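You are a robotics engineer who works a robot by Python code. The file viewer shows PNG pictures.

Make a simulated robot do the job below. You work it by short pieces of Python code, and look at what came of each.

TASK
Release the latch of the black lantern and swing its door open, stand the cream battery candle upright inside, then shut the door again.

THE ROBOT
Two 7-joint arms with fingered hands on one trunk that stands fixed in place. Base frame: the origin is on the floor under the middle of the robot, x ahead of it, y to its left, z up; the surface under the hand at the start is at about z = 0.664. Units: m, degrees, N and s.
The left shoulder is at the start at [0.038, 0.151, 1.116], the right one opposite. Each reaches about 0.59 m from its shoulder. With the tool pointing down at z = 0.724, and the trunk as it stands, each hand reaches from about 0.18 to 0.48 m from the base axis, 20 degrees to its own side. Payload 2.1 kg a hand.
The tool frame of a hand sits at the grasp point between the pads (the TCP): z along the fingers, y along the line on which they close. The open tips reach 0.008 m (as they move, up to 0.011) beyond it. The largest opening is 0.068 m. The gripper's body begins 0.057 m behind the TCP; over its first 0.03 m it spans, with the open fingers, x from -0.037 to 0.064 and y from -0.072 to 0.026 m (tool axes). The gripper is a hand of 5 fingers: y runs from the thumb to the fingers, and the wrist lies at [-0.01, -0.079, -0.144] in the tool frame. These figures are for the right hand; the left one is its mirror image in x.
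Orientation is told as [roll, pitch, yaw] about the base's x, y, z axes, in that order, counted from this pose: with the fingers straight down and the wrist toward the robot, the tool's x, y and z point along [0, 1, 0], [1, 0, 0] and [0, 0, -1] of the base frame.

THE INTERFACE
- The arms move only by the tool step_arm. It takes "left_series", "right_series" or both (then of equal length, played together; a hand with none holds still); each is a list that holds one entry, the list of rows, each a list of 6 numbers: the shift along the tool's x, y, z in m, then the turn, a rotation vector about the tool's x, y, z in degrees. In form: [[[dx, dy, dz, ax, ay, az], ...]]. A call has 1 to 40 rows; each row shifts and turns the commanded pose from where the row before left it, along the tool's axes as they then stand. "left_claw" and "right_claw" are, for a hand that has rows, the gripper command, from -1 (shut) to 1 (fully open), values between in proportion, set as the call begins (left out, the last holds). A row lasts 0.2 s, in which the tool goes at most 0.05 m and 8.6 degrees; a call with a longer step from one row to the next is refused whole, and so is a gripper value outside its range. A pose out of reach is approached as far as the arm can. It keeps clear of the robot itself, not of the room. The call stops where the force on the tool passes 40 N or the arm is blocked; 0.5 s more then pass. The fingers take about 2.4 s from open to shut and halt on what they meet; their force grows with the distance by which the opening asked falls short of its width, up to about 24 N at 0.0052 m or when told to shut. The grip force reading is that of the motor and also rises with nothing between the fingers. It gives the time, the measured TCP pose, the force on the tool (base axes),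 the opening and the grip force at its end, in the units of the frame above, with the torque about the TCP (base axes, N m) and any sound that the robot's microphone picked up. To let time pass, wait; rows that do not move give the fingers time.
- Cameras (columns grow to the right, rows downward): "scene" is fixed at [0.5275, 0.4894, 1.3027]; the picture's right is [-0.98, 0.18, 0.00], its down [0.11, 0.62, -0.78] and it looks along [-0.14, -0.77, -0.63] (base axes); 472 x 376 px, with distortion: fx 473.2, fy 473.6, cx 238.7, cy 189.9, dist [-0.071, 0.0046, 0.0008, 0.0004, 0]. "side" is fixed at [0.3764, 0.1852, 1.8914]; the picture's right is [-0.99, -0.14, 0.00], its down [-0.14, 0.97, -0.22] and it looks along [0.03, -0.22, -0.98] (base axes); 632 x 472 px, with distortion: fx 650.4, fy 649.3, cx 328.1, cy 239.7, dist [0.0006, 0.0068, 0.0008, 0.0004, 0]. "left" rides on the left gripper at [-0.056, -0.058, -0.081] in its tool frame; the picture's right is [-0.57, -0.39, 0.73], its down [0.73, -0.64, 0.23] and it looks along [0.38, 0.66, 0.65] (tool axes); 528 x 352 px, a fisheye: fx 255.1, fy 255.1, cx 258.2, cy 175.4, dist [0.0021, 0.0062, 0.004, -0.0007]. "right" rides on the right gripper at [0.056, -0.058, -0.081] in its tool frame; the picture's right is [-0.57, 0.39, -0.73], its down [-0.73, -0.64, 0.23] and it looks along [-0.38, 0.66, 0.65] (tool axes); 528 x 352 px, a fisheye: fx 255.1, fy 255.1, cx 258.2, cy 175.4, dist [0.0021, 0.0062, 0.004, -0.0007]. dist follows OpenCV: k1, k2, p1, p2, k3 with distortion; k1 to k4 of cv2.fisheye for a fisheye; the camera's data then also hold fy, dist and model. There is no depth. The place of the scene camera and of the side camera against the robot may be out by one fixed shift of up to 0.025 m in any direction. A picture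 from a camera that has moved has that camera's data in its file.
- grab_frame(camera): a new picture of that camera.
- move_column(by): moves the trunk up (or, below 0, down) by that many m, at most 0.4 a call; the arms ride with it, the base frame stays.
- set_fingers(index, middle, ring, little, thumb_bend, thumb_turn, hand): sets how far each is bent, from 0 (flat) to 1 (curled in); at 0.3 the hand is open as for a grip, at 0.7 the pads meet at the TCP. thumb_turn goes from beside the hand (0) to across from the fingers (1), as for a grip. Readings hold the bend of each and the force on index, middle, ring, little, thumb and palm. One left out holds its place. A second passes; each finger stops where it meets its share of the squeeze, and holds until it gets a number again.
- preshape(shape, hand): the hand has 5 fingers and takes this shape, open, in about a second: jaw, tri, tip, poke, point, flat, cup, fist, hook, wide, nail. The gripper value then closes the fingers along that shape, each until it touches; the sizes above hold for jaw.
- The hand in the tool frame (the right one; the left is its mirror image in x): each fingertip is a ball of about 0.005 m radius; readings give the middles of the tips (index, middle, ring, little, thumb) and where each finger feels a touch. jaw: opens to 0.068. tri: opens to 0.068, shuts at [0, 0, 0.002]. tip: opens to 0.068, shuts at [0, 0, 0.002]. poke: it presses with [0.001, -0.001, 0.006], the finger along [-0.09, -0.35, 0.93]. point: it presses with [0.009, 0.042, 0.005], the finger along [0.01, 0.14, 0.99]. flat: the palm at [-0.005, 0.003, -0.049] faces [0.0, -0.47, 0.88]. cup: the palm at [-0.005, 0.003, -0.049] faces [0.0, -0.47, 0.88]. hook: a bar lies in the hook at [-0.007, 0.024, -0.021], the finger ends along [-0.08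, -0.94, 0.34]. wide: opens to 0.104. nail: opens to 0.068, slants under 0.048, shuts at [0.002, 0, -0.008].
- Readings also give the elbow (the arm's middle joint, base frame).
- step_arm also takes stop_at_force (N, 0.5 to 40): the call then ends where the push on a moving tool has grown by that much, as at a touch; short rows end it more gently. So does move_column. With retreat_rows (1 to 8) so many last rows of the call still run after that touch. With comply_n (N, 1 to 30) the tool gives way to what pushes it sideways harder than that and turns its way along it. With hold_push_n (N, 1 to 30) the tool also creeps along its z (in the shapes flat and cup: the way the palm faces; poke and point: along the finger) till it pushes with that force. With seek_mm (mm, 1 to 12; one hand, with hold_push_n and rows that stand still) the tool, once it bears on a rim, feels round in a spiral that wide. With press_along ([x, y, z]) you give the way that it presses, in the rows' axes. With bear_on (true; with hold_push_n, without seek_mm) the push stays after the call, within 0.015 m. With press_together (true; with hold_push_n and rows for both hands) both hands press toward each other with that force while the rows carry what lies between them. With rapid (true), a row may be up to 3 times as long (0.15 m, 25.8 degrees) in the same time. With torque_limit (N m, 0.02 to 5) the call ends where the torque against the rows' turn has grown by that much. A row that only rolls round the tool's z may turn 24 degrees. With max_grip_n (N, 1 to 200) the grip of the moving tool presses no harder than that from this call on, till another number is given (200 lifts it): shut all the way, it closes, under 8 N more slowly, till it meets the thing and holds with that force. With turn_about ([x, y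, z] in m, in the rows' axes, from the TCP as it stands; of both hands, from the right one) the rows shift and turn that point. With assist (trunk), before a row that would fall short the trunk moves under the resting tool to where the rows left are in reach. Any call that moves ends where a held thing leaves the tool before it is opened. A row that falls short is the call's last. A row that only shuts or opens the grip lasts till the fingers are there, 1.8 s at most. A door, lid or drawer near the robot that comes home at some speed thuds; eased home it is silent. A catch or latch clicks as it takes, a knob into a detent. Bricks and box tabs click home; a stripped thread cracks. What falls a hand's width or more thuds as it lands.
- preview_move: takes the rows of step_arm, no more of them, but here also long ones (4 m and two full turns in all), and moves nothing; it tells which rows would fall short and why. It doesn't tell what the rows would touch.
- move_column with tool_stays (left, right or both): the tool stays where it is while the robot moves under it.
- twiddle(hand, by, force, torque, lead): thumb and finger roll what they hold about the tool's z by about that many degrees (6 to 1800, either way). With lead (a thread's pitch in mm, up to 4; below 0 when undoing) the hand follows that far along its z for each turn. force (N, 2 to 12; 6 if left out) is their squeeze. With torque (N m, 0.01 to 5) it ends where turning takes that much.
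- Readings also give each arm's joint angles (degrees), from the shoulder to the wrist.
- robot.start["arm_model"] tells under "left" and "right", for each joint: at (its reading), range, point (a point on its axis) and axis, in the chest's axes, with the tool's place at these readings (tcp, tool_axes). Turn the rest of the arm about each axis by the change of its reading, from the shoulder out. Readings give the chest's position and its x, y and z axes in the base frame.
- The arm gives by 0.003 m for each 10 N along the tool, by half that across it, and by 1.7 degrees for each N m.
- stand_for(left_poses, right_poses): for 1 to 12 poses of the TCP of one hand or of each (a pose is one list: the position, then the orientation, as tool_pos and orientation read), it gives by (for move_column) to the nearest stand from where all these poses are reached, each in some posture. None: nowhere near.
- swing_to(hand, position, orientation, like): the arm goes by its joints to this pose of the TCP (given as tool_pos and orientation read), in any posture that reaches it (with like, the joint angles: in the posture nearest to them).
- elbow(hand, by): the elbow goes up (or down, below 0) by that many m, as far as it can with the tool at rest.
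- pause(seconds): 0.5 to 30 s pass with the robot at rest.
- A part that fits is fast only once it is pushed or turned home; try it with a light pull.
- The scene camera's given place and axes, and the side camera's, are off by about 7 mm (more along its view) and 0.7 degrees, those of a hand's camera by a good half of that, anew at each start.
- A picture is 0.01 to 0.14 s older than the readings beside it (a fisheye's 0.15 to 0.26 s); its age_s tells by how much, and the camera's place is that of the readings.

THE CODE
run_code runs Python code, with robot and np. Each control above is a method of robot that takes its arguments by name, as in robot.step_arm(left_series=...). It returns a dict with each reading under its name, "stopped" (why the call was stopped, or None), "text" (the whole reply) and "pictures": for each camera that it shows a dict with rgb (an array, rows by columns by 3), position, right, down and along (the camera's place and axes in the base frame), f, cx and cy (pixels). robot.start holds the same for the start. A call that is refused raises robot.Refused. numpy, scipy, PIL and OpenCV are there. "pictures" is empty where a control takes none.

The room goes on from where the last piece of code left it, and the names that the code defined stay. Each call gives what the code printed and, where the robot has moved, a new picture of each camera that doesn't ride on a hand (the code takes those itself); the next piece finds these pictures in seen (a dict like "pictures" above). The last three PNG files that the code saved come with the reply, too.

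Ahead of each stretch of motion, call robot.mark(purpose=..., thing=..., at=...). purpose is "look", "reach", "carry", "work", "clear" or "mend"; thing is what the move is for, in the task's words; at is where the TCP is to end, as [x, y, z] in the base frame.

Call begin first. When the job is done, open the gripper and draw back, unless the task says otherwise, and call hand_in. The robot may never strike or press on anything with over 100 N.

Request:
begin()

```text
The code runs in /workdir/runs/start0.
clock: 0.0
left_tool_pos: [0.2836, 0.101, 0.9088]
left_orientation: [0.0, 0.2, 0.1]
left_contact_force: [-0.1, 0.3, -0.4]
left_ft_torque: [-0.01, 0.0, -0.01]
left_width: 0.0676
left_finger_force: 0.0
left_shape: jaw
left_bend: [0.3, 0.3, 0.3, 0.3, 0.3, 0.97]
left_finger forces: [0.0, 0.0, 0.0, 0.1, 0.0, 0.1]
left_fingertips: [[-0.0035, 0.0381, 0.0024], [0.0063, 0.0394, 0.0031], [0.0177, 0.0396, 0.0002], [0.0279, 0.0369, -0.0131], [0.0001, -0.038, 0.0008]]
left_joint angles: [9.4, 7.3, -17.5, 144.2, -3.6, -111.3, 17.4]
left_elbow: [0.0826, 0.1714, 0.9027]
right_tool_pos: [0.309, -0.1669, 0.9736]
right_orientation: [0.0, 0.1, 0.1]
right_contact_force: [0.1, 0.4, 0.6]
right_ft_torque: [-0.02, 0.03, -0.03]
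right_width: 0.0677
right_finger_force: 0.0
right_shape: jaw
right_bend: [0.3, 0.3, 0.3, 0.3, 0.3, 0.97]
right_finger forces: [0.0, 0.0, 0.0, 0.0, 0.0, 0.0]
right_fingertips: [[0.0045, 0.0375, 0.0016], [-0.0068, 0.0395, 0.0032], [-0.0178, 0.039, 0.0001], [-0.0276, 0.0371, -0.0124], [-0.0006, -0.0389, 0.0017]]
right_joint angles: [32.2, 43.1, -13.3, 140.5, 41.3, -110.8, 42.6]
right_elbow: [0.1349, -0.2917, 0.9815]
trunk travel left (down, up): [-0.356, 0.548]
chest position: [0.022, -0.0005, 1.1178]
chest axes: [[0.9965, 0.0003, -0.084], [-0.0002, 1.0, 0.0008], [0.084, -0.0007, 0.9965]]
at 0 s; pictures: scene, side
```

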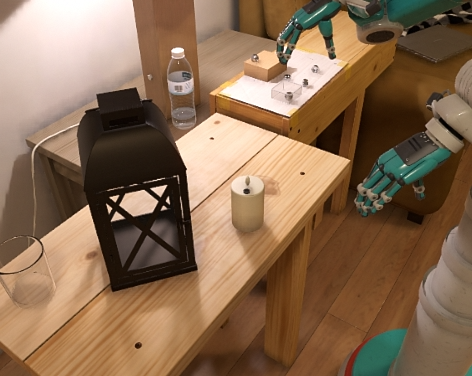

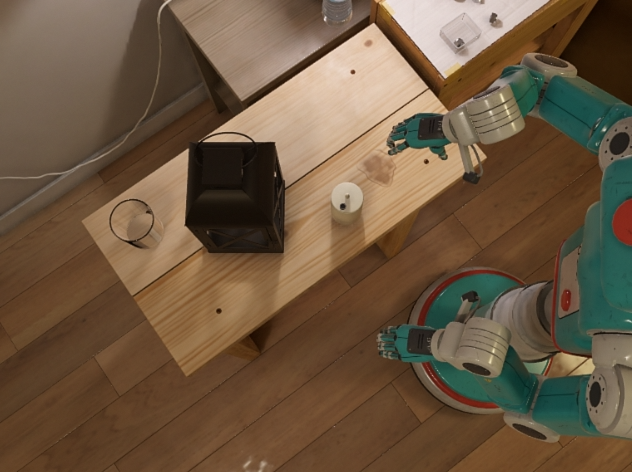

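```python
from PIL import Image
import cv2
print(robot.start.keys())
print(robot.start['arm_model'])
P=robot.start['pictures']
for k in P: print(k,{a:b for a,b in P[k].items() if a!='rgb'})
def crop(p,box,s,name):
    im=Image.fromarray(p['rgb'] if isinstance(p,dict) else p).crop(box)
    im=im.resize((int(im.width*s),int(im.height*s)),Image.BICUBIC); im.save(name); return im
crop(P['scene'],(50,70,290,310),4,'a.png')
crop(P['side'],(160,110,400,290),4,'b.png')
l=robot.grab_frame(camera='left'); r=robot.grab_frame(camera='right')
print(l.keys())
im=np.vstack([l['pictures']['left']['rgb'],r['pictures']['right']['rgb']])
crop(im,(0,0,528,704),1.5,'c.png')
```

```text
dict_keys(['stopped', 'text', 'clock', 'left_tool_pos', 'left_orientation', 'left_contact_force', 'left_ft_torque', 'left_width', 'left_finger_force', 'left_shape', 'left_bend', 'left_finger forces', 'left_fingertips', 'left_joint angles', 'left_elbow', 'right_tool_pos', 'right_orientation', 'right_contact_force', 'right_ft_torque', 'right_width', 'right_finger_force', 'right_shape', 'right_bend', 'right_finger forces', 'right_fingertips', 'right_joint angles', 'right_elbow', 'trunk travel left (down, up)', 'chest position', 'chest axes', 'pictures', 'arm_model'])
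{'left': {'at': [9.45, 7.35, -17.52, 144.23, -3.57, -111.29, 17.39], 'range': [[-66.0, 170.0], [-23.0, 147.0], [-147.0, 147.0], [2.0, 144.0], [-164.0, 164.0], [-115.0, 115.0], [-172.0, 172.0]], 'point': [[0.0164, 0.0925, 0.0], [0.0164, 0.1517, -0.0001], [0.0273, 0.16, -0.0642], [0.0767, 0.1719, -0.2106], [0.1256, 0.1497, -0.1668], [0.183, 0.1117, -0.0483], [0.2198, 0.1116, -0.0892]], 'axis': [[-0.0001, -1.0, 0.0008], [0.9859, 0.0001, 0.1673], [-0.1659, -0.1272, 0.9779], [-0.2765, -0.9459, -0.1699], [-0.4187, 0.2777, -0.8646], [-0.2221, -0.9545, -0.199], [-0.6684, 0.0005, 0.7438]], 'slides': [False, False, False, False, False, False, False], 'tcp': [0.2743, 0.1017, -0.1847], 'tool_axes': [[-0.0002, 1.0, -0.0008], [0.9963, 0.0002, 0.0861], [0.0861, -0.0007, -0.9963]]}, 'right': {'at': [32.23, 43.1, -13.34, 140.5, 41.34, -110.76, 42.64], 'range': [[-66.0, 170.0], [-23.0, 147.0], [-147.0, 147.0], [2.0, 144.0], [-164.0, 164.0], [-115.0, 115.0], [-172.0, 172.0]], 'point': [[0.0164, -0.0908, 0.0001], [0.0164, -0.15, 0.0001], [0.042, -0.1948, -0.0402], [0.1248, -0.295, -0.1245], [0.1666, -0.2618, -0.0803], [0.2042, -0.1748, 0.0187], [0.2409, -0.1748, -0.0222]], 'axis': [[-0.0001, -1.0, 0.0008], [-0.8442, -0.0004, -0.536], [0.3913, -0.6837, -0.616], [-0.1616, -0.71, 0.6854], [0.2743, 0.6348, 0.7223], [0.5048, -0.7344, 0.4537], [0.6681, -0.0004, -0.744]], 'slides': [False, False, False, False, False, False, False], 'tcp': [0.2954, -0.165, -0.1178], 'tool_axes': [[-0.0011, 1.0, -0.0015], [0.9963, 0.0012, 0.0858], [0.0858, -0.0014, -0.9963]]}}
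scene {'position': array([0.5275, 0.4894, 1.3027]), 'right': array([-0.9844,  0.1759,  0.    ]), 'down': array([ 0.1104,  0.6179, -0.7785]), 'along': array([-0.1369, -0.7663, -0.6277]), 'f': 473.2, 'cx': 238.7, 'cy': 189.9, 'fy': 473.6, 'dist': array([-0.071 ,  0.0046,  0.0008,  0.0004,  0.    ]), 'model': 'radial', 'age_s': 0.026}
right {'position': array([ 0.2525, -0.1114,  1.0542]), 'right': array([ 0.3889, -0.5651,  0.7276]), 'down': array([-0.6399, -0.7339, -0.228 ]), 'along': array([ 0.6628, -0.3769, -0.647 ]), 'f': 255.1, 'cx': 258.2, 'cy': 175.4, 'fy': 255.1, 'dist': array([ 0.0021,  0.0062,  0.004 , -0.0007]), 'model': 'fisheye', 'age_s': 0.198}
left {'position': array([0.2258, 0.045 , 0.9899]), 'right': array([-0.3869, -0.5667, -0.7275]), 'down': array([-0.6415,  0.7321, -0.2291]), 'along': array([ 0.6624,  0.3781, -0.6468]), 'f': 255.1, 'cx': 258.2, 'cy': 175.4, 'fy': 255.1, 'dist': array([ 0.0021,  0.0062,  0.004 , -0.0007]), 'model': 'fisheye', 'age_s': 0.213}
side {'position': array([0.3764, 0.1852, 1.8914]), 'right': array([-0.9902, -0.1395,  0.    ]), 'down': array([-0.1361,  0.966 , -0.2199]), 'along': array([ 0.0307, -0.2178, -0.9755]), 'f': 650.4, 'cx': 328.1, 'cy': 239.7, 'fy': 649.3, 'dist': array([0.0006, 0.0068, 0.0008, 0.0004, 0.    ]), 'model': 'radial', 'age_s': 0.043}
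dict_keys(['stopped', 'text', 'taken', 'pictures'])
at 0 s; pictures: a.png, b.png, c.png
```

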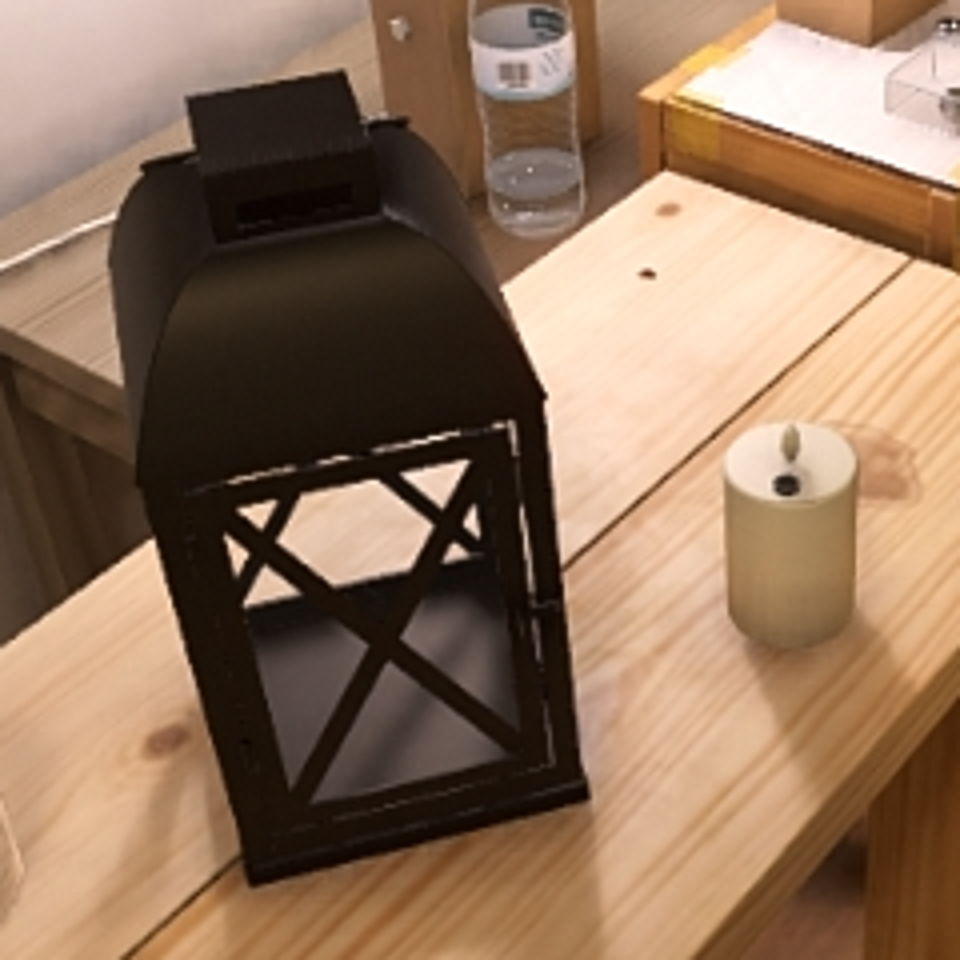

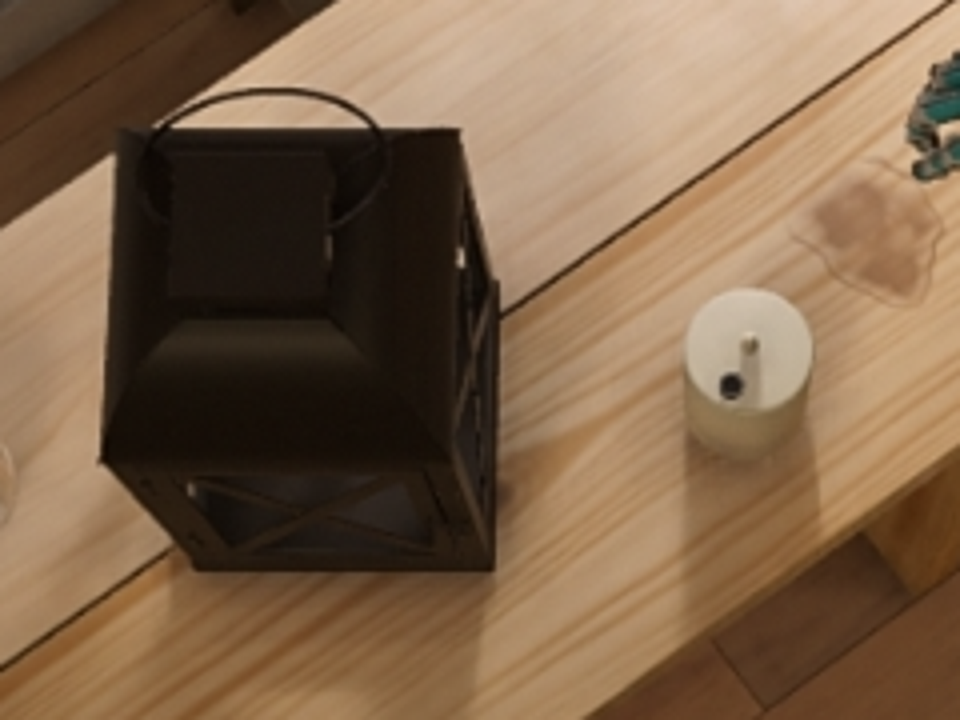

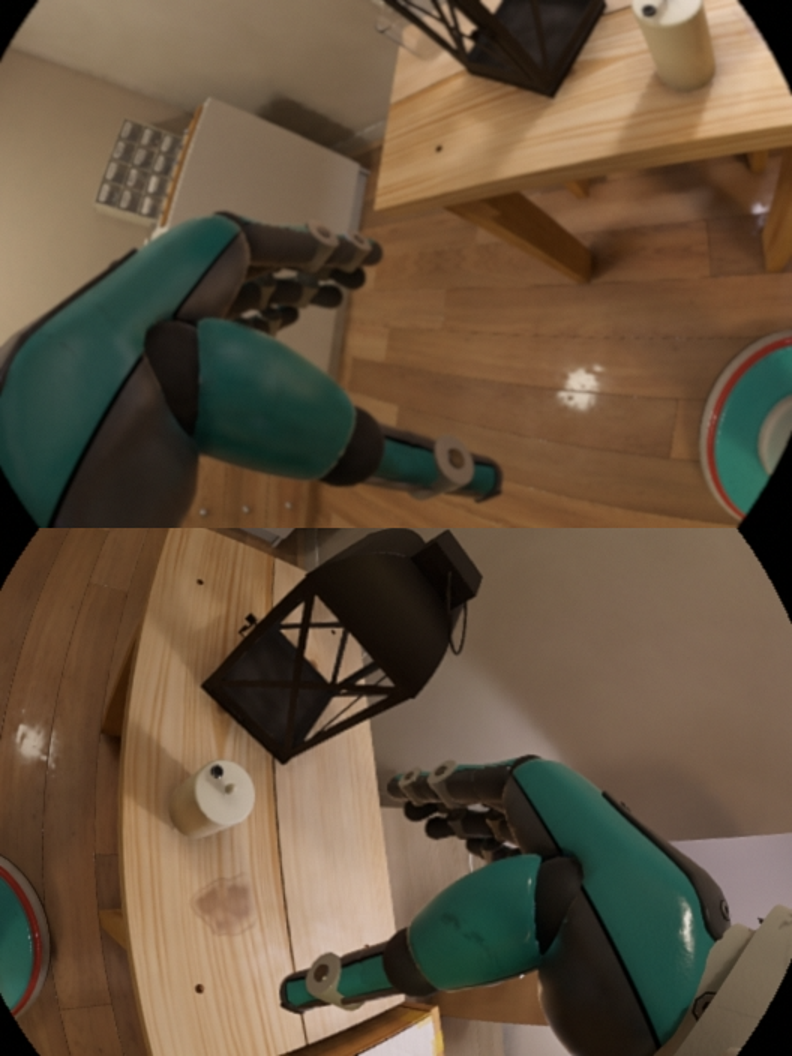

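```python
def avg(cam,n=12):
    fs=[robot.grab_frame(camera=cam)['pictures'][cam] for i in range(n)]
    p=dict(fs[-1]); p['f32']=np.mean([f['rgb'].astype(np.float32) for f in fs],0); p['rgb']=p['f32'].round().astype(np.uint8); return p
def gcrop(p,box,s,name,g=0.5,hi=255,grid=0):
    a=p.get('f32',p['rgb']).astype(np.float32)[box[1]:box[3],box[0]:box[2]]
    a=np.clip(a/hi,0,1)**g*255
    a=cv2.resize(a,None,fx=s,fy=s,interpolation=cv2.INTER_CUBIC)
    a=np.ascontiguousarray(np.clip(a,0,255).astype(np.uint8))
    if grid:
        for u in range((box[0]//grid+1)*grid,box[2],grid):
            x=int((u-box[0]+0.5)*s); cv2.line(a,(x,0),(x,8),(0,255,0),1); cv2.putText(a,str(u),(x-12,20),0,0.4,(0,255,0),1)
        for v in range((box[1]//grid+1)*grid,box[3],grid):
            y=int((v-box[1]+0.5)*s); cv2.line(a,(0,y),(8,y),(0,255,0),1); cv2.putText(a,str(v),(10,y+4),0,0.4,(0,255,0),1)
    if name: Image.fromarray(a).save(name)
    return a
S0={c:avg(c) for c in ['scene','side','left','right']}
gcrop(S0['scene'],(80,160,210,300),7,'a.png',0.6,110,10)
gcrop(S0['side'],(180,200,300,265),8,'b.png',0.6,110,10)
gcrop(S0['right'],(125,20,235,130),9,'c.png',0.6,200,10)
```

```text
at 0 s; pictures: a.png, b.png, c.png
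```

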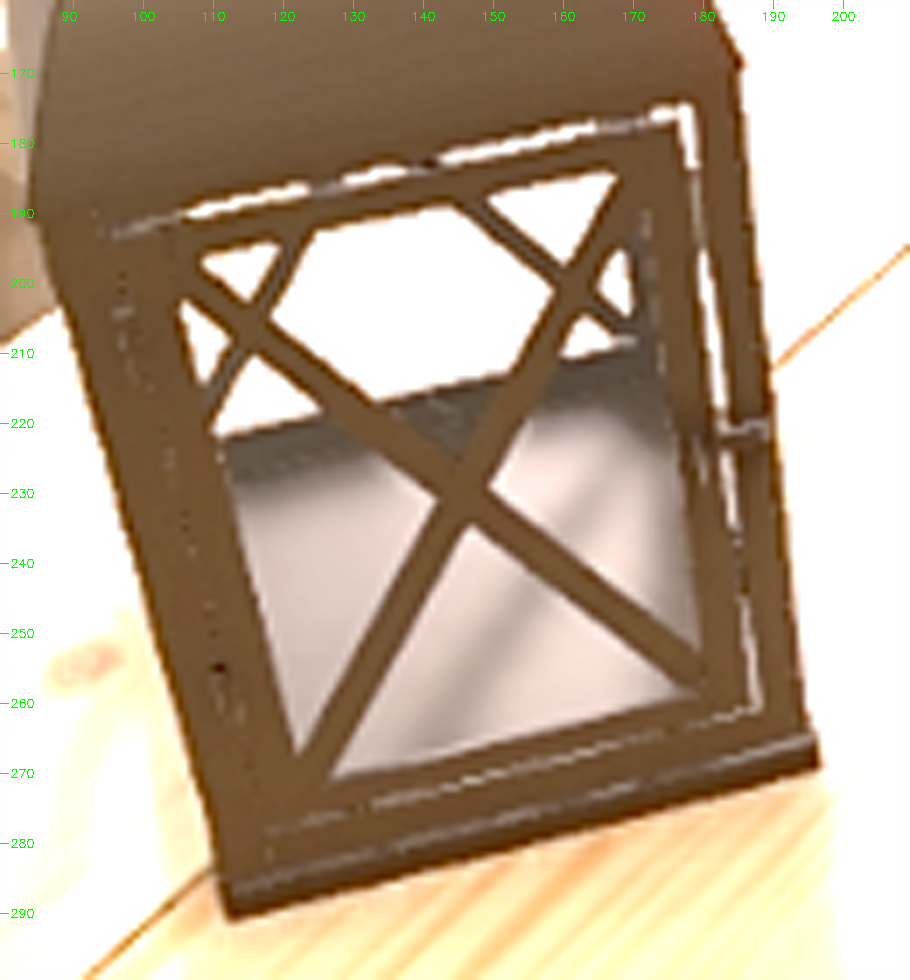

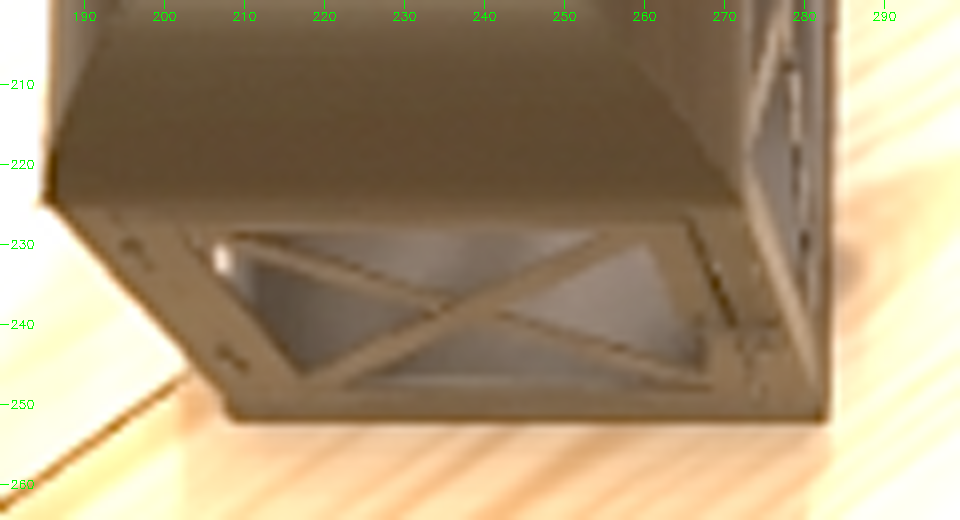

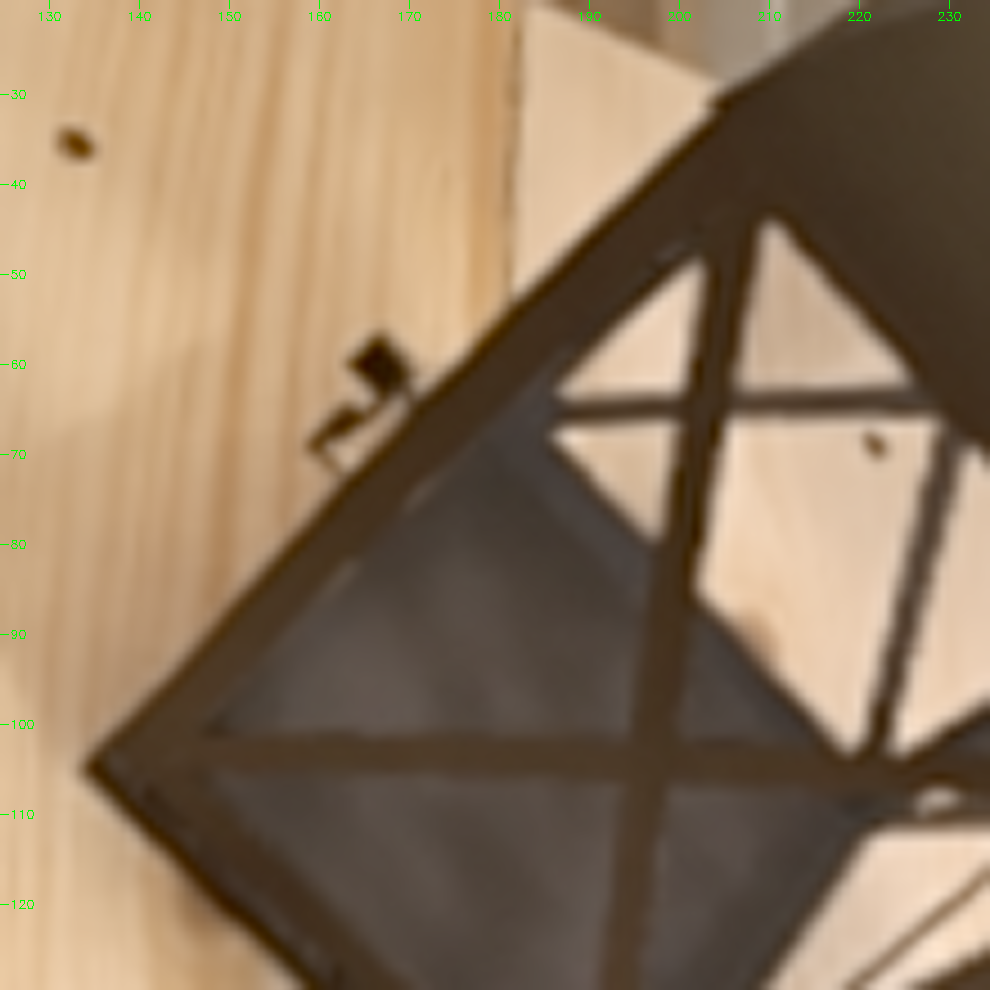

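```python
from scipy.spatial.transform import Rotation as Rot
from scipy.optimize import least_squares
np.set_printoptions(precision=4,suppress=True,linewidth=160)
def KK(p): return np.array([[p['f'],0,p['cx']],[0,p['fy'],p['cy']],[0,0,1.]])
def CR(p):
    M=np.array([p['right'],p['down'],p['along']]).T
    u,s,vt=np.linalg.svd(M); return u@vt
def ray(p,uv):
    a=np.array(uv,float).reshape(-1,1,2)
    if p['model']=='fisheye': n=cv2.fisheye.undistortPoints(a,KK(p),np.array(p['dist'],float))
    else: n=cv2.undistortPoints(a,KK(p),np.array(p['dist'],float))
    d=CR(p)@np.array([n[0,0,0],n[0,0,1],1]); return np.array(p['position'],float),d/np.linalg.norm(d)
def proj(p,X):
    X=np.atleast_2d(np.array(X,float)); c=(X-np.array(p['position']))@CR(p); k=p['dist']
    if p['model']=='fisheye':
        r=np.hypot(c[:,0],c[:,1]); th=np.arctan2(r,c[:,2]); td=th*(1+k[0]*th**2+k[1]*th**4+k[2]*th**6+k[3]*th**8)
        x=c[:,0]/r*td; y=c[:,1]/r*td
    else:
        a=c[:,0]/c[:,2]; b=c[:,1]/c[:,2]; r2=a*a+b*b; rad=1+k[0]*r2+k[1]*r2**2+k[4]*r2**3
        x=a*rad+2*k[2]*a*b+k[3]*(r2+2*a*a); y=b*rad+k[2]*(r2+2*b*b)+2*k[3]*a*b
    return np.stack([p['f']*x+p['cx'],p['fy']*y+p['cy']],1)
def onz(p,uv,z):
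    o,d=ray(p,uv); return o+d*(z-o[2])/d[2]
def tri(obs):
    A=np.zeros((3,3));b=np.zeros(3)
    for p,uv in obs:
        o,d=ray(p,uv); M=np.eye(3)-np.outer(d,d); A+=M; b+=M@o
    X=np.linalg.solve(A,b); return X,[ (proj(p,X)[0]-uv).round(1) for p,uv in obs]
gcrop(S0['left'],(240,0,528,150),4,'a.png',0.6,220,10)
gcrop(S0['right'],(70,0,340,352),3,'b.png',0.7,240,20)
gcrop(S0['side'],(70,10,500,390),2.5,'c.png',0.7,240,20)
print(tri([(S0['scene'],(196.8,269.3)),(S0['side'],(283,252)),(S0['right'],(133.3,104.8))]))
```

```text
(array([ 0.4975, -0.0512,  0.6914]), [array([3.3, 2.2]), array([-1. , -2.2]), array([ 1.4, -1.4])])
at 0 s; pictures: a.png, b.png, c.png
```

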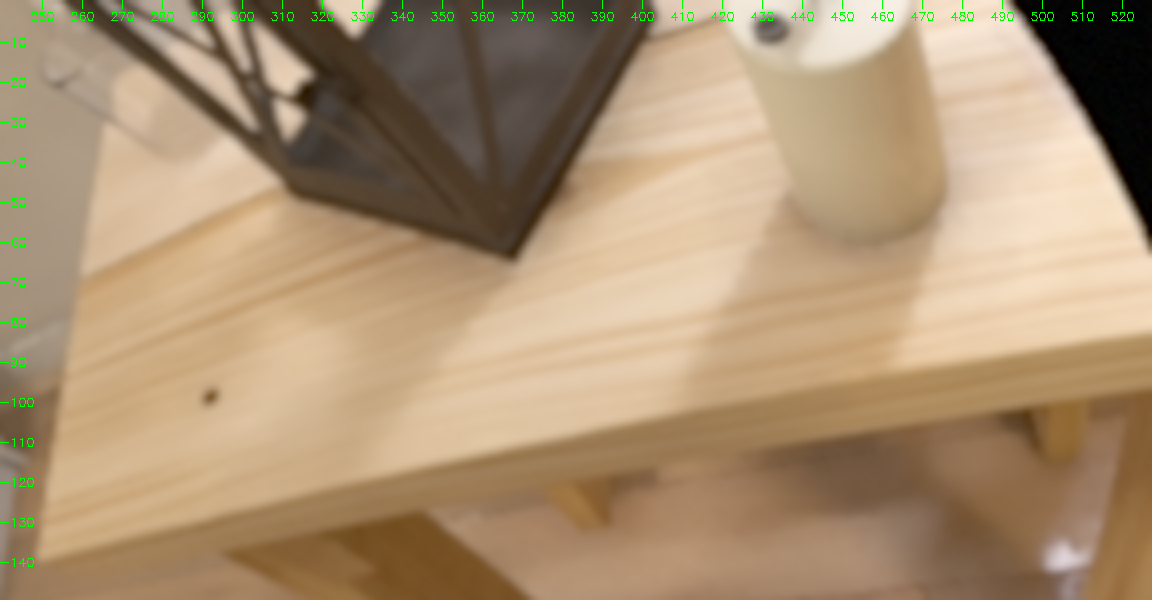

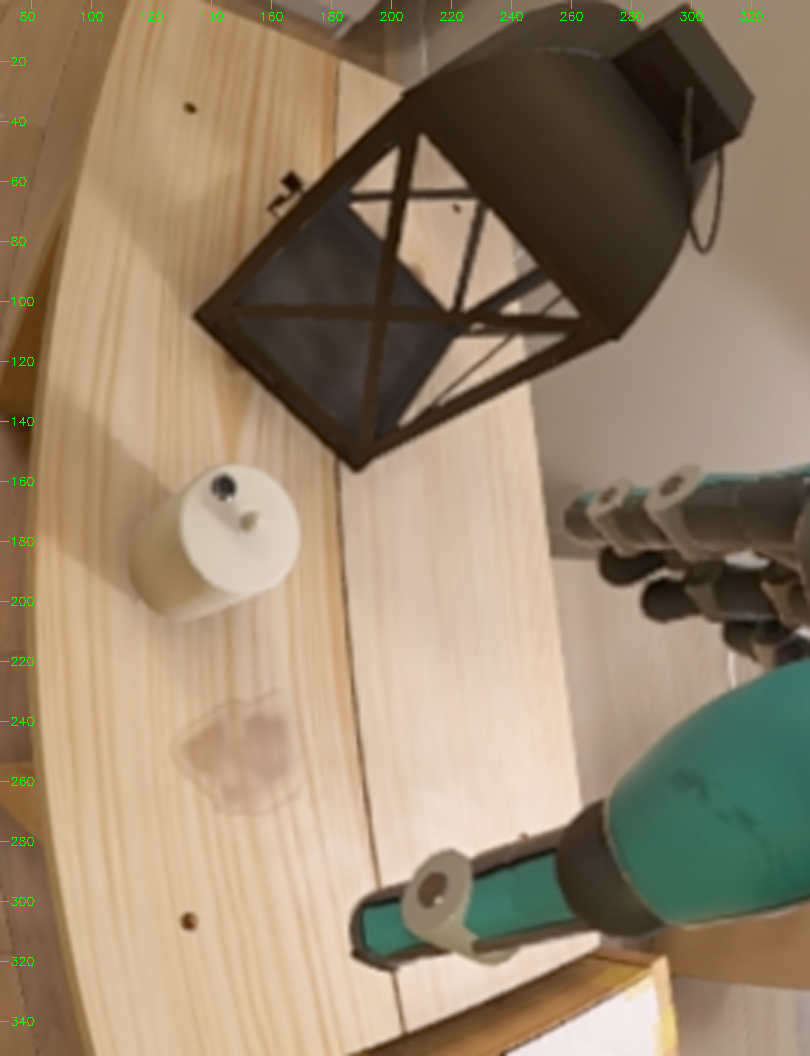

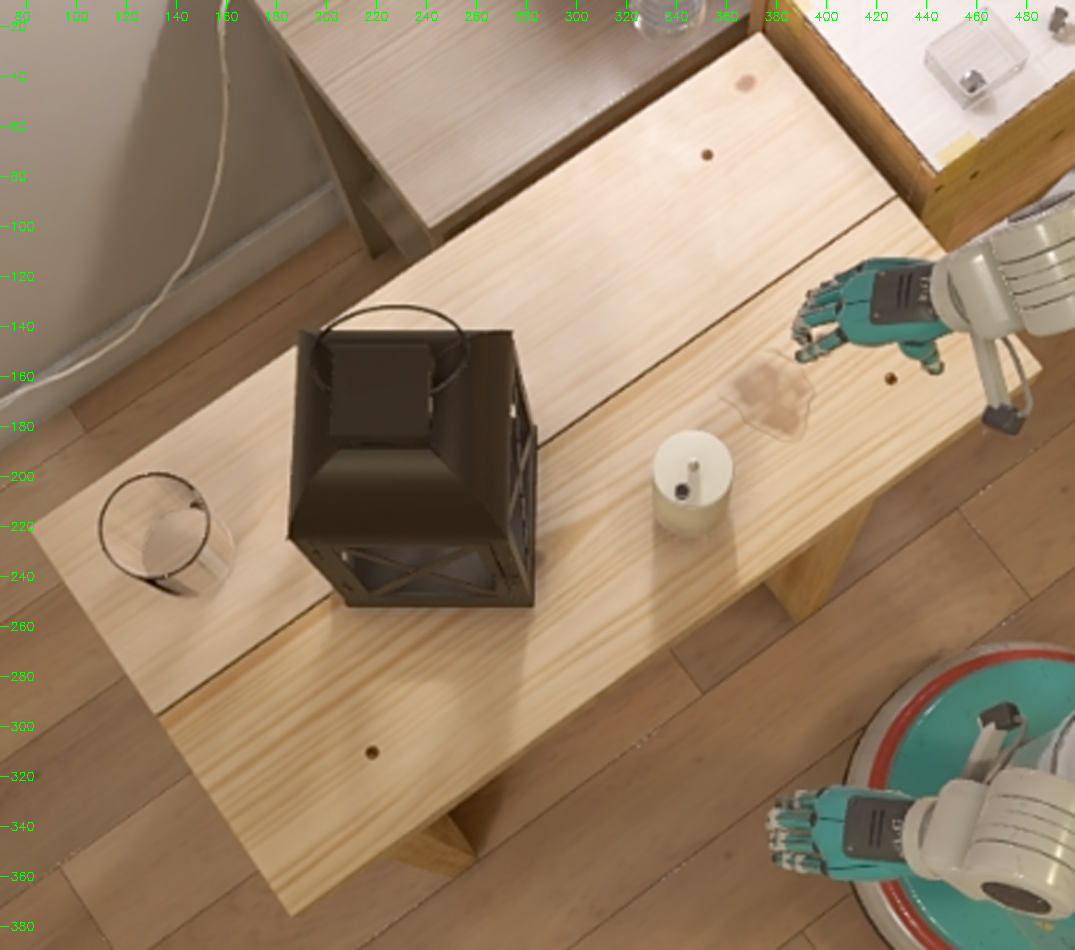

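```python
def blob(p,uv,r=4):
    a=p.get('f32',p['rgb']).astype(float).mean(2); u,v=int(round(uv[0])),int(round(uv[1]))
    w=a[v-r:v+r+1,u-r:u+r+1]; bg=np.percentile(w,75); d=np.clip(bg-w-0.25*(bg-w.min()),0,None)
    yy,xx=np.mgrid[v-r:v+r+1,u-r:u+r+1]; return (round(float((d*xx).sum()/d.sum()),2),round(float((d*yy).sum()/d.sum()),2))
print('h1',blob(S0['scene'],(138,345),6),blob(S0['side'],(218,310)),blob(S0['left'],(292,99)),blob(S0['right'],(133,35)))
print('h2',blob(S0['scene'],(302,173)),blob(S0['side'],(426,161)),blob(S0['right'],(132,307),5))
print('h3',blob(S0['scene'],(211,138)),blob(S0['side'],(352,71)))
print('btn',blob(S0['scene'],(246,191),5),blob(S0['side'],(342,206),5),blob(S0['left'],(432,6),6),blob(S0['right'],(144,162),6))
R0=np.array([[0,1,0],[1,0,0],[0,0,-1.]]).T
def ori2R(o): return Rot.from_euler('xyz',o,degrees=True).as_matrix()@R0
def R2ori(R): return Rot.from_matrix(R@R0.T).as_euler('xyz',degrees=True)
st=robot.start
def tips(st,h): return np.array(st[h+'_tool_pos'])+np.array(st[h+'_fingertips'])@ori2R(st[h+'_orientation']).T
def over(p,box,s,name,pts=None,lines=None,g=0.7,hi=240,grid=10):
    a=gcrop(p,box,s,None,g,hi,grid)
    f=lambda q:(int(round((q[0]-box[0]+0.5)*s)),int(round((q[1]-box[1]+0.5)*s)))
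    if pts is not None:
        for q in proj(p,pts): cv2.circle(a,f(q),3,(255,0,0),-1)
    if lines is not None:
        for A,B in lines:
            qs=proj(p,np.linspace(A,B,8))
            for i in range(7): cv2.line(a,f(qs[i]),f(qs[i+1]),(0,255,255),1)
    if name: Image.fromarray(a).save(name)
    return a
T=np.vstack([tips(st,'left'),tips(st,'right')])
a=over(S0['scene'],(265,0,365,80),6,None,T); b=over(S0['scene'],(340,150,440,230),6,None,T)
c=over(S0['side'],(370,100,470,180),6,None,T); d=over(S0['side'],(360,300,460,380),6,None,T)
Image.fromarray(np.vstack([np.hstack([a,b]),np.hstack([c,d])])).save('a.png')
gcrop(S0['scene'],(60,80,280,300),5,'b.png',0.6,220,10)
gcrop(S0['side'],(175,120,375,265),6,'c.png',0.6,220,10)
```

```text
h1 (137.64, 345.17) (218.36, 310.55) (292.12, 98.74) (132.97, 35.6)
h2 (302.1, 173.08) (425.98, 161.22) (132.31, 306.78)
h3 (211.61, 138.07) (352.53, 71.59)
btn (246.39, 191.03) (342.37, 206.22) (432.71, 7.18) (144.15, 161.82)
at 0 s; pictures: a.png, b.png, c.png
```

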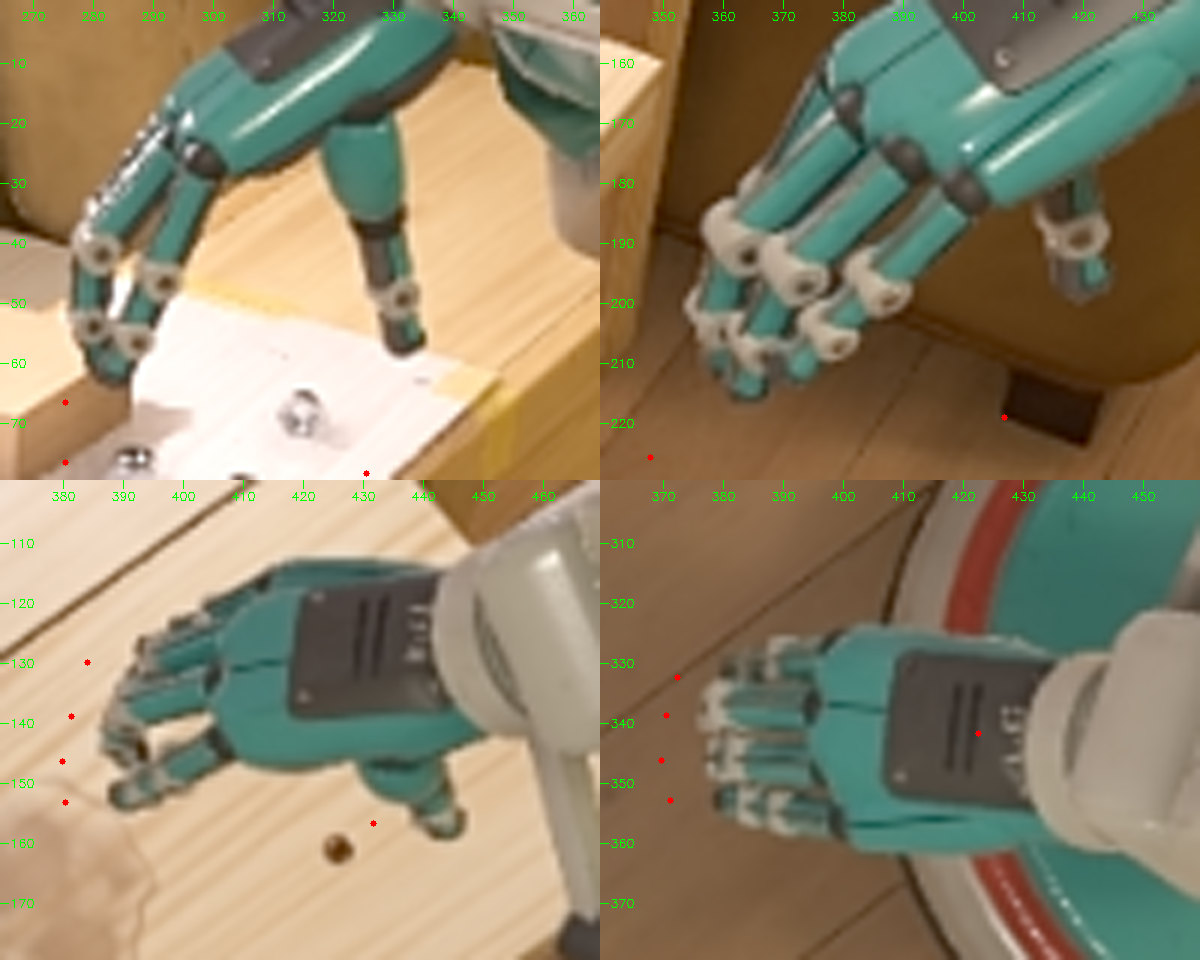

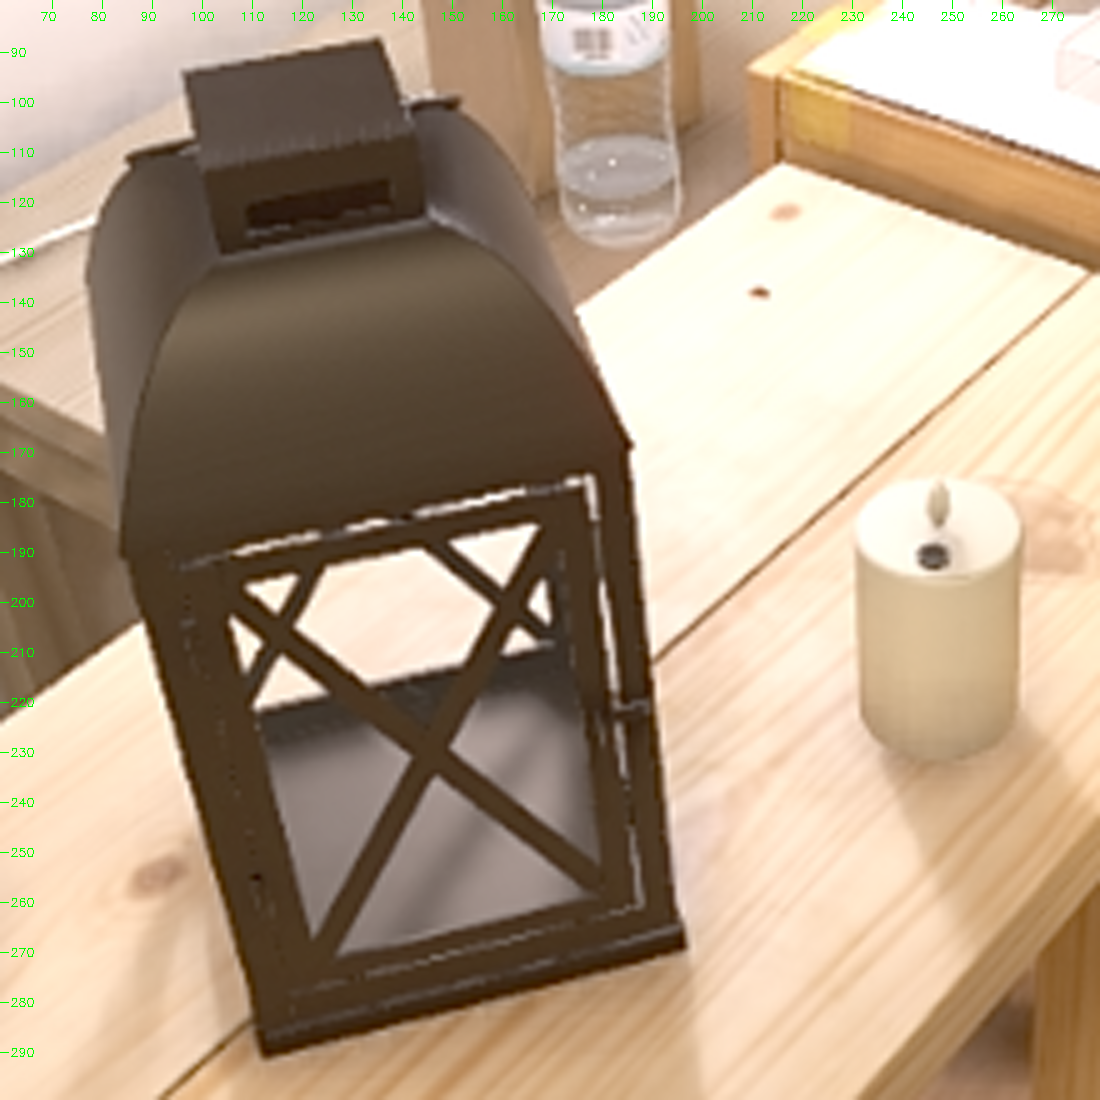

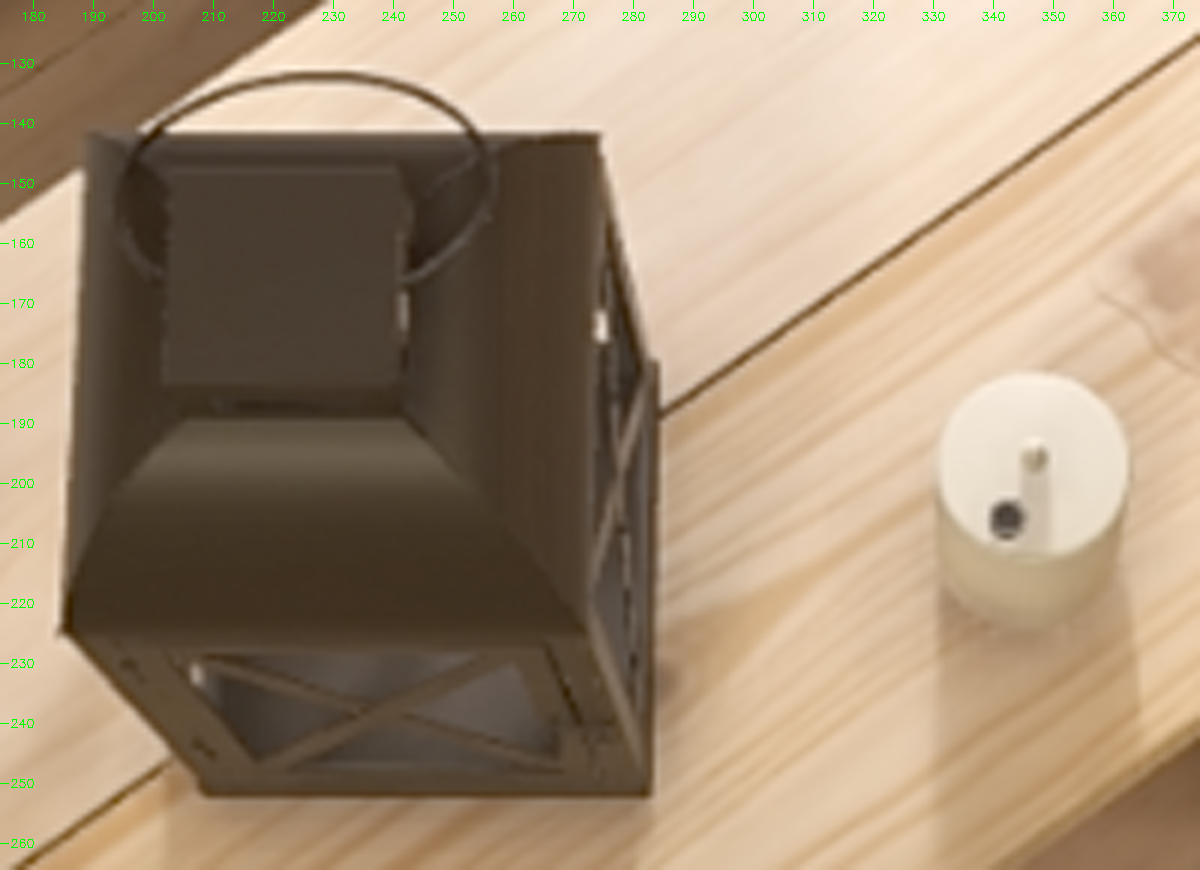

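```python
def adj(p,x):
    q=dict(p); M=CR(p)@Rot.from_rotvec(x[3:6]).as_matrix()
    q['position']=np.array(p['position'])+CR(p)@x[:3]; q['right'],q['down'],q['along']=M.T; return q
TL,TR=tips(st,'left'),tips(st,'right')
known=[('scene',TR[4],(332,55.3)),('side',TR[4],(443.7,156)),('side',TR[0],(391,151.3)),('scene',TL[4],(419.5,195.5)),('scene',TL[3],(372.5,209)),('side',TL[3],(381.5,352.7)),('scene',TL[2],(364,212.3))]
free={'h1':[('scene',(137.64,345.17)),('side',(218.36,310.55)),('left',(292.12,98.74)),('right',(132.97,35.6))],
'h2':[('scene',(302.1,173.08)),('side',(425.98,161.22)),('right',(132.31,306.78))],
'h3':[('scene',(211.61,138.07)),('side',(352.53,71.59))],
'tc1':[('side',(186.5,376)),('left',(248.5,139.5))],
'tc2':[('side',(373.3,22.3)),('scene',(216,112.3))],
'btn':[('scene',(246.39,191.03)),('side',(342.37,206.22)),('left',(432.71,7.0)),('right',(144.15,161.82))],
'flame':[('scene',(247.2,180.3)),('side',(346.9,195.3)),('right',(152.8,173.2))]}
# lantern frame: u (along door face, toward hinge), v (door normal, outward)
lobs=[('scene',('b',-1,1),(196.8,269.3)),('scene',('b',1,1),(112.2,291.2)),('side',('b',-1,1),(283.2,252.3)),('side',('b',1,1),(208.2,252.3)),
('right',('b',-1,1),(133.3,104.8)),('right',('b',-1,-1),(188.5,157)),('left',('b',-1,1),(368,64.5)),('left',('b',1,1),(313,48)),
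('scene',('r',-1,1),(186.3,168.8)),('scene',('r',1,1),(83,190.5)),('scene',('r',1,-1),(84.3,111.2)),('scene',('r',-1,-1),(152,99.2)),
('side',('r',1,1),(184.3,225)),('side',('r',1,-1),(188.5,141.3)),('side',('r',-1,-1),(274.5,141.5)),('right',('r',-1,1),(203,30.8)),('right',('r',-1,-1),(275.8,113)),
('scene',('c',1,-1),(96.2,93.8)),('scene',('c',-1,-1),(136,87)),('scene',('c',-1,1),(142.5,106)),('side',('c',1,1),(201.5,183.5)),('side',('c',1,-1),(202.5,147.5)),('side',('c',-1,1),(240.5,183.5))]
cams=['scene','side','left','right']
def Lp(L,k,a,b):
    hw={'b':L[4],'r':L[5],'c':L[6]}[k]; h={'b':0,'r':L[7],'c':L[8]}[k]
    c,s=np.cos(L[3]),np.sin(L[3]); return np.array([L[0]+hw*(a*c-b*s),L[1]+hw*(a*s+b*c),L[2]+h])
def res(x):
    C={c:adj(S0[c],x[6*i:6*i+6]) for i,c in enumerate(cams)}; sh=x[24:27]; L=x[27:36]; r=[]
    for i,c in enumerate(cams):
        if i<2: r+=list((x[6*i:6*i+3]-CR(S0[c]).T@sh)/[.004,.004,.007])+list(x[6*i+3:6*i+6]/np.radians(.45))
        else: r+=list(x[6*i:6*i+3]/.0025)+list(x[6*i+3:6*i+6]/np.radians(.3))
    r+=list(sh/.015); r.append((L[2]-.664)/.004)
    for c,X,uv in known: r+=list((proj(C[c],X)[0]-uv)/1.0)
    for j,(k,o) in enumerate(free.items()):
        X=x[36+3*j:39+3*j]
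        for c,uv in o: r+=list((proj(C[c],X)[0]-uv)/(.3 if k[0]=='h' else .7))
        if k[0] in 'ht': r.append((X[2]-L[2])/.0005)
    for c,k,uv in lobs: r+=list((proj(C[c],Lp(L,*k))[0]-uv)/.6)
    return np.array(r)
x0=np.r_[np.zeros(27),.57,-.11,.664,.14,.07,.07,.03,.2,.3,np.concatenate([tri([(S0[c],uv) for c,uv in o])[0] for o in free.values()])]
sol=least_squares(res,x0,loss='soft_l1'); x=sol.x
print(res(x).round(1)); print(x[:24].reshape(4,6)); print('sh',x[24:27]); L=x[27:36]; print('L',L,np.degrees(L[3]))
for j,k in enumerate(free): print(k,x[36+3*j:39+3*j])
CX={c:x[6*i:6*i+6] for i,c in enumerate(cams)}
C0={c:adj(S0[c],CX[c]) for c in cams}
print(np.sqrt(np.diag(np.linalg.inv(sol.jac.T@sol.jac)))[27:36])
```

```text
[  0.3   0.9   1.   -1.5  -0.1   1.1  -0.3  -0.3  -1.9  -0.   -0.7  -0.8   0.2  -0.2   3.2  -0.    0.1   0.9   0.5  -0.1  -0.2   0.   -0.1   0.2   0.6  -0.
  -1.4  -0.2   0.1  -0.3  -0.3  -0.7   0.6   0.2  -0.4  -0.5  -0.4   0.7  -0.4   0.1   0.4   0.5   0.2  -0.4  -0.1   0.4  -0.3  -0.7  -0.1  -0.3  -0.8   0.4
   0.2  -0.1  -0.3   0.   -0.1   0.   -0.3  -0.1   0.2   0.1  -0.    0.    0.3   0.2  -0.3   0.    0.1   0.2  -0.2  -0.4  -0.1   0.1   0.1   0.3  -0.7  -0.6
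   0.1  -0.3   0.2   0.3   0.2   0.1   0.    0.3  -0.1  -0.5   0.1  -0.9  -0.1  -0.6  -0.4   0.2  -0.2   0.3   0.7  -0.1   1.    0.6   0.5   0.6   1.6   0.1
  -0.8   0.3  -1.1 -13.7  39.8  22.1  32.5  -0.3   0.3  -0.3   0.4   0.3  -0.2   0.8  -1.2  -0.9   0.1  -0.8   0.1   0.1   0.2   0.6  -0.3   0.1   0.1   1.2
  -0.2  -0.9  -0. ]
[[-0.0075  0.0213  0.0195 -0.0121 -0.001   0.0089]
 [-0.0099  0.002   0.0078 -0.     -0.0055 -0.0063]
 [ 0.0006 -0.0005  0.008  -0.0001  0.0008  0.0045]
 [ 0.0013 -0.0004 -0.0006  0.0001 -0.0005  0.0011]]
sh [ 0.0086 -0.0002 -0.0215]
L [ 0.5947 -0.108   0.6632  0.1474  0.0714  0.0711  0.0285  0.2129  0.2978] 8.448129121496951
h1 [0.6153 0.0808 0.6628]
h2 [ 0.2635 -0.2705  0.6632]
h3 [ 0.4336 -0.4407  0.6632]
tc1 [0.6509 0.2081 0.6632]
tc2 [ 0.4064 -0.5575  0.6632]
btn [ 0.4115 -0.1312  0.7508]
flame [ 0.4063 -0.1492  0.7594]
[0.0015 0.0013 0.0022 0.0049 0.0005 0.0004 0.0004 0.0015 0.0018]
at 0 s; pictures: none, as the robot has not moved
```

```python
lobs=[o for o in lobs if o[2] not in [(84.3,111.2),(152,99.2)]]
sol=least_squares(res,x); x=sol.x
L=x[27:36].copy(); print(x[:24].reshape(4,6),L,np.degrees(L[3]))
CX={c:x[6*i:6*i+6].copy() for i,c in enumerate(cams)}
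C0={c:adj(S0[c],CX[c]) for c in cams}
FP={k:x[36+3*j:39+3*j].copy() for j,k in enumerate(free)}; print(FP)
RL=Rot.from_euler('z',L[3]).as_matrix(); OL=L[:3].copy()
W=lambda q: OL+np.array(q,float)@RL.T
Lc=lambda X: (np.array(X)-OL)@RL
def onl(p,uv,ax,val):
    o,d=ray(p,uv); o=Lc(o); d=d@RL; return o+d*(val-o[ax])/d[ax]
for n,uv in dict(gapTR=(177.5,175.2),gapTL=(96,192.8),gapBR=(187.8,261),gapBL=(117,278.5),X=(146,230.5),hinge1=(97,204),hinge2=(110.7,255),basetop=(196,265),post=(190,220)).items(): print(n,onl(C0['scene'],uv,1,0.068))
for n,uv in dict(gapTR=(265.5,227),X=(235.7,238),hinge1=(195.6,230),hinge2=(207.7,243.5)).items(): print(n,onl(C0['side'],uv,1,0.068))
print('X',Lc(tri([(C0['scene'],(146,230.5)),(C0['side'],(235.7,238))])[0]))
print('hinge',Lc(tri([(C0['scene'],(110.7,255)),(C0['side'],(207.7,243.5))])[0]))
for n,uv in dict(tabA=(166.7,56.5),tabB=(163,60),tabC=(170.5,60.5),tabD=(167,64),pullA=(158.3,69),pullB=(162.5,64.7),pullC=(162.5,72),k=(171,64.5)).items(): print(n,[onl(C0['right'],uv,0,u) for u in (-.065,-.05)])
print('tab',tri([(C0['right'],(166.8,60)),(C0['left'],(316.5,22.5))]),Lc(tri([(C0['right'],(166.8,60)),(C0['left'],(316.5,22.5))])[0]))
print('ctop',tri([(C0['scene'],(247.3,185.2)),(C0['side'],(346.6,197)),(C0['right'],(149.5,176.5))]))
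a=gcrop(S0['scene'],(168,205,198,245),20,None,0.8,70,5); b=gcrop(S0['side'],(258,222,288,262),20,None,1,70,5)
Image.fromarray(np.hstack([a,b])).save('a.png')
a=gcrop(S0['left'],(300,0,345,45),14,None,0.6,130,5); b=gcrop(S0['right'],(145,45,190,90),14,None,.7,200,5)
Image.fromarray(np.hstack([a,b])).save('b.png')
```

```text
[[-0.0071  0.0218  0.0197 -0.0109 -0.0013  0.0095]
 [-0.0097  0.0026  0.0079  0.0006 -0.0055 -0.0065]
 [ 0.0004 -0.0008  0.0061 -0.0014 -0.0001  0.0044]
 [ 0.0011  0.0002 -0.0006  0.0013  0.0003  0.0012]] [ 0.5946 -0.1081  0.6639  0.1485  0.0714  0.0711  0.0285  0.2119  0.2974] 8.511178101129673
{'h1': array([0.615 , 0.0807, 0.6635]), 'h2': array([ 0.2636, -0.2705,  0.6639]), 'h3': array([ 0.4336, -0.4407,  0.6639]), 'tc1': array([0.6505, 0.2081, 0.6639]), 'tc2': array([ 0.4064, -0.5575,  0.6639]), 'btn': array([ 0.4112, -0.1315,  0.7513]), 'flame': array([ 0.4061, -0.1494,  0.7597])}
gapTR [-0.0581  0.068   0.2015]
gapTL [0.056  0.068  0.2009]
gapBR [-0.0588  0.068   0.0218]
gapBL [0.0583 0.068  0.0228]
X [-0.0009  0.068   0.111 ]
hinge1 [0.0585 0.068  0.1813]
hinge2 [0.0582 0.068  0.0779]
basetop [-0.0718  0.068   0.0071]
post [-0.0694  0.068   0.1114]
gapTR [-0.0564  0.068   0.1867]
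X [0.0038 0.068  0.1065]
hinge1 [0.0621 0.068  0.1669]
hinge2 [0.0613 0.068  0.062 ]
X [0.001  0.0702 0.1138]
hinge [0.0577 0.0724 0.0821]
tabA [array([-0.065 ,  0.0824,  0.133 ]), array([-0.05  ,  0.0843,  0.1189])]
tabB [array([-0.065 ,  0.0831,  0.123 ]), array([-0.05  ,  0.085 ,  0.1083])]
tabC [array([-0.065 ,  0.0743,  0.1329]), array([-0.05  ,  0.0758,  0.1188])]
tabD [array([-0.065 ,  0.0745,  0.1232]), array([-0.05  ,  0.0761,  0.1085])]
pullA [array([-0.065 ,  0.0794,  0.1031]), array([-0.05  ,  0.0811,  0.0873])]
pullB [array([-0.065 ,  0.0789,  0.1157]), array([-0.05  ,  0.0806,  0.1006])]
pullC [array([-0.065 ,  0.0714,  0.1051]), array([-0.05  ,  0.0727,  0.0894])]
k [array([-0.065 ,  0.0697,  0.1282]), array([-0.05  ,  0.0709,  0.1138])]
tab (array([ 0.5286, -0.0371,  0.7825]), [array([ 0., -0.]), array([0., 0.])]) [-0.0547  0.08    0.1186]
ctop (array([ 0.406 , -0.1504,  0.7475]), [array([0.1, 0.4]), array([ 0.4, -0.3]), array([ 0.3, -0.5])])
at 0 s; pictures: a.png, b.png
```

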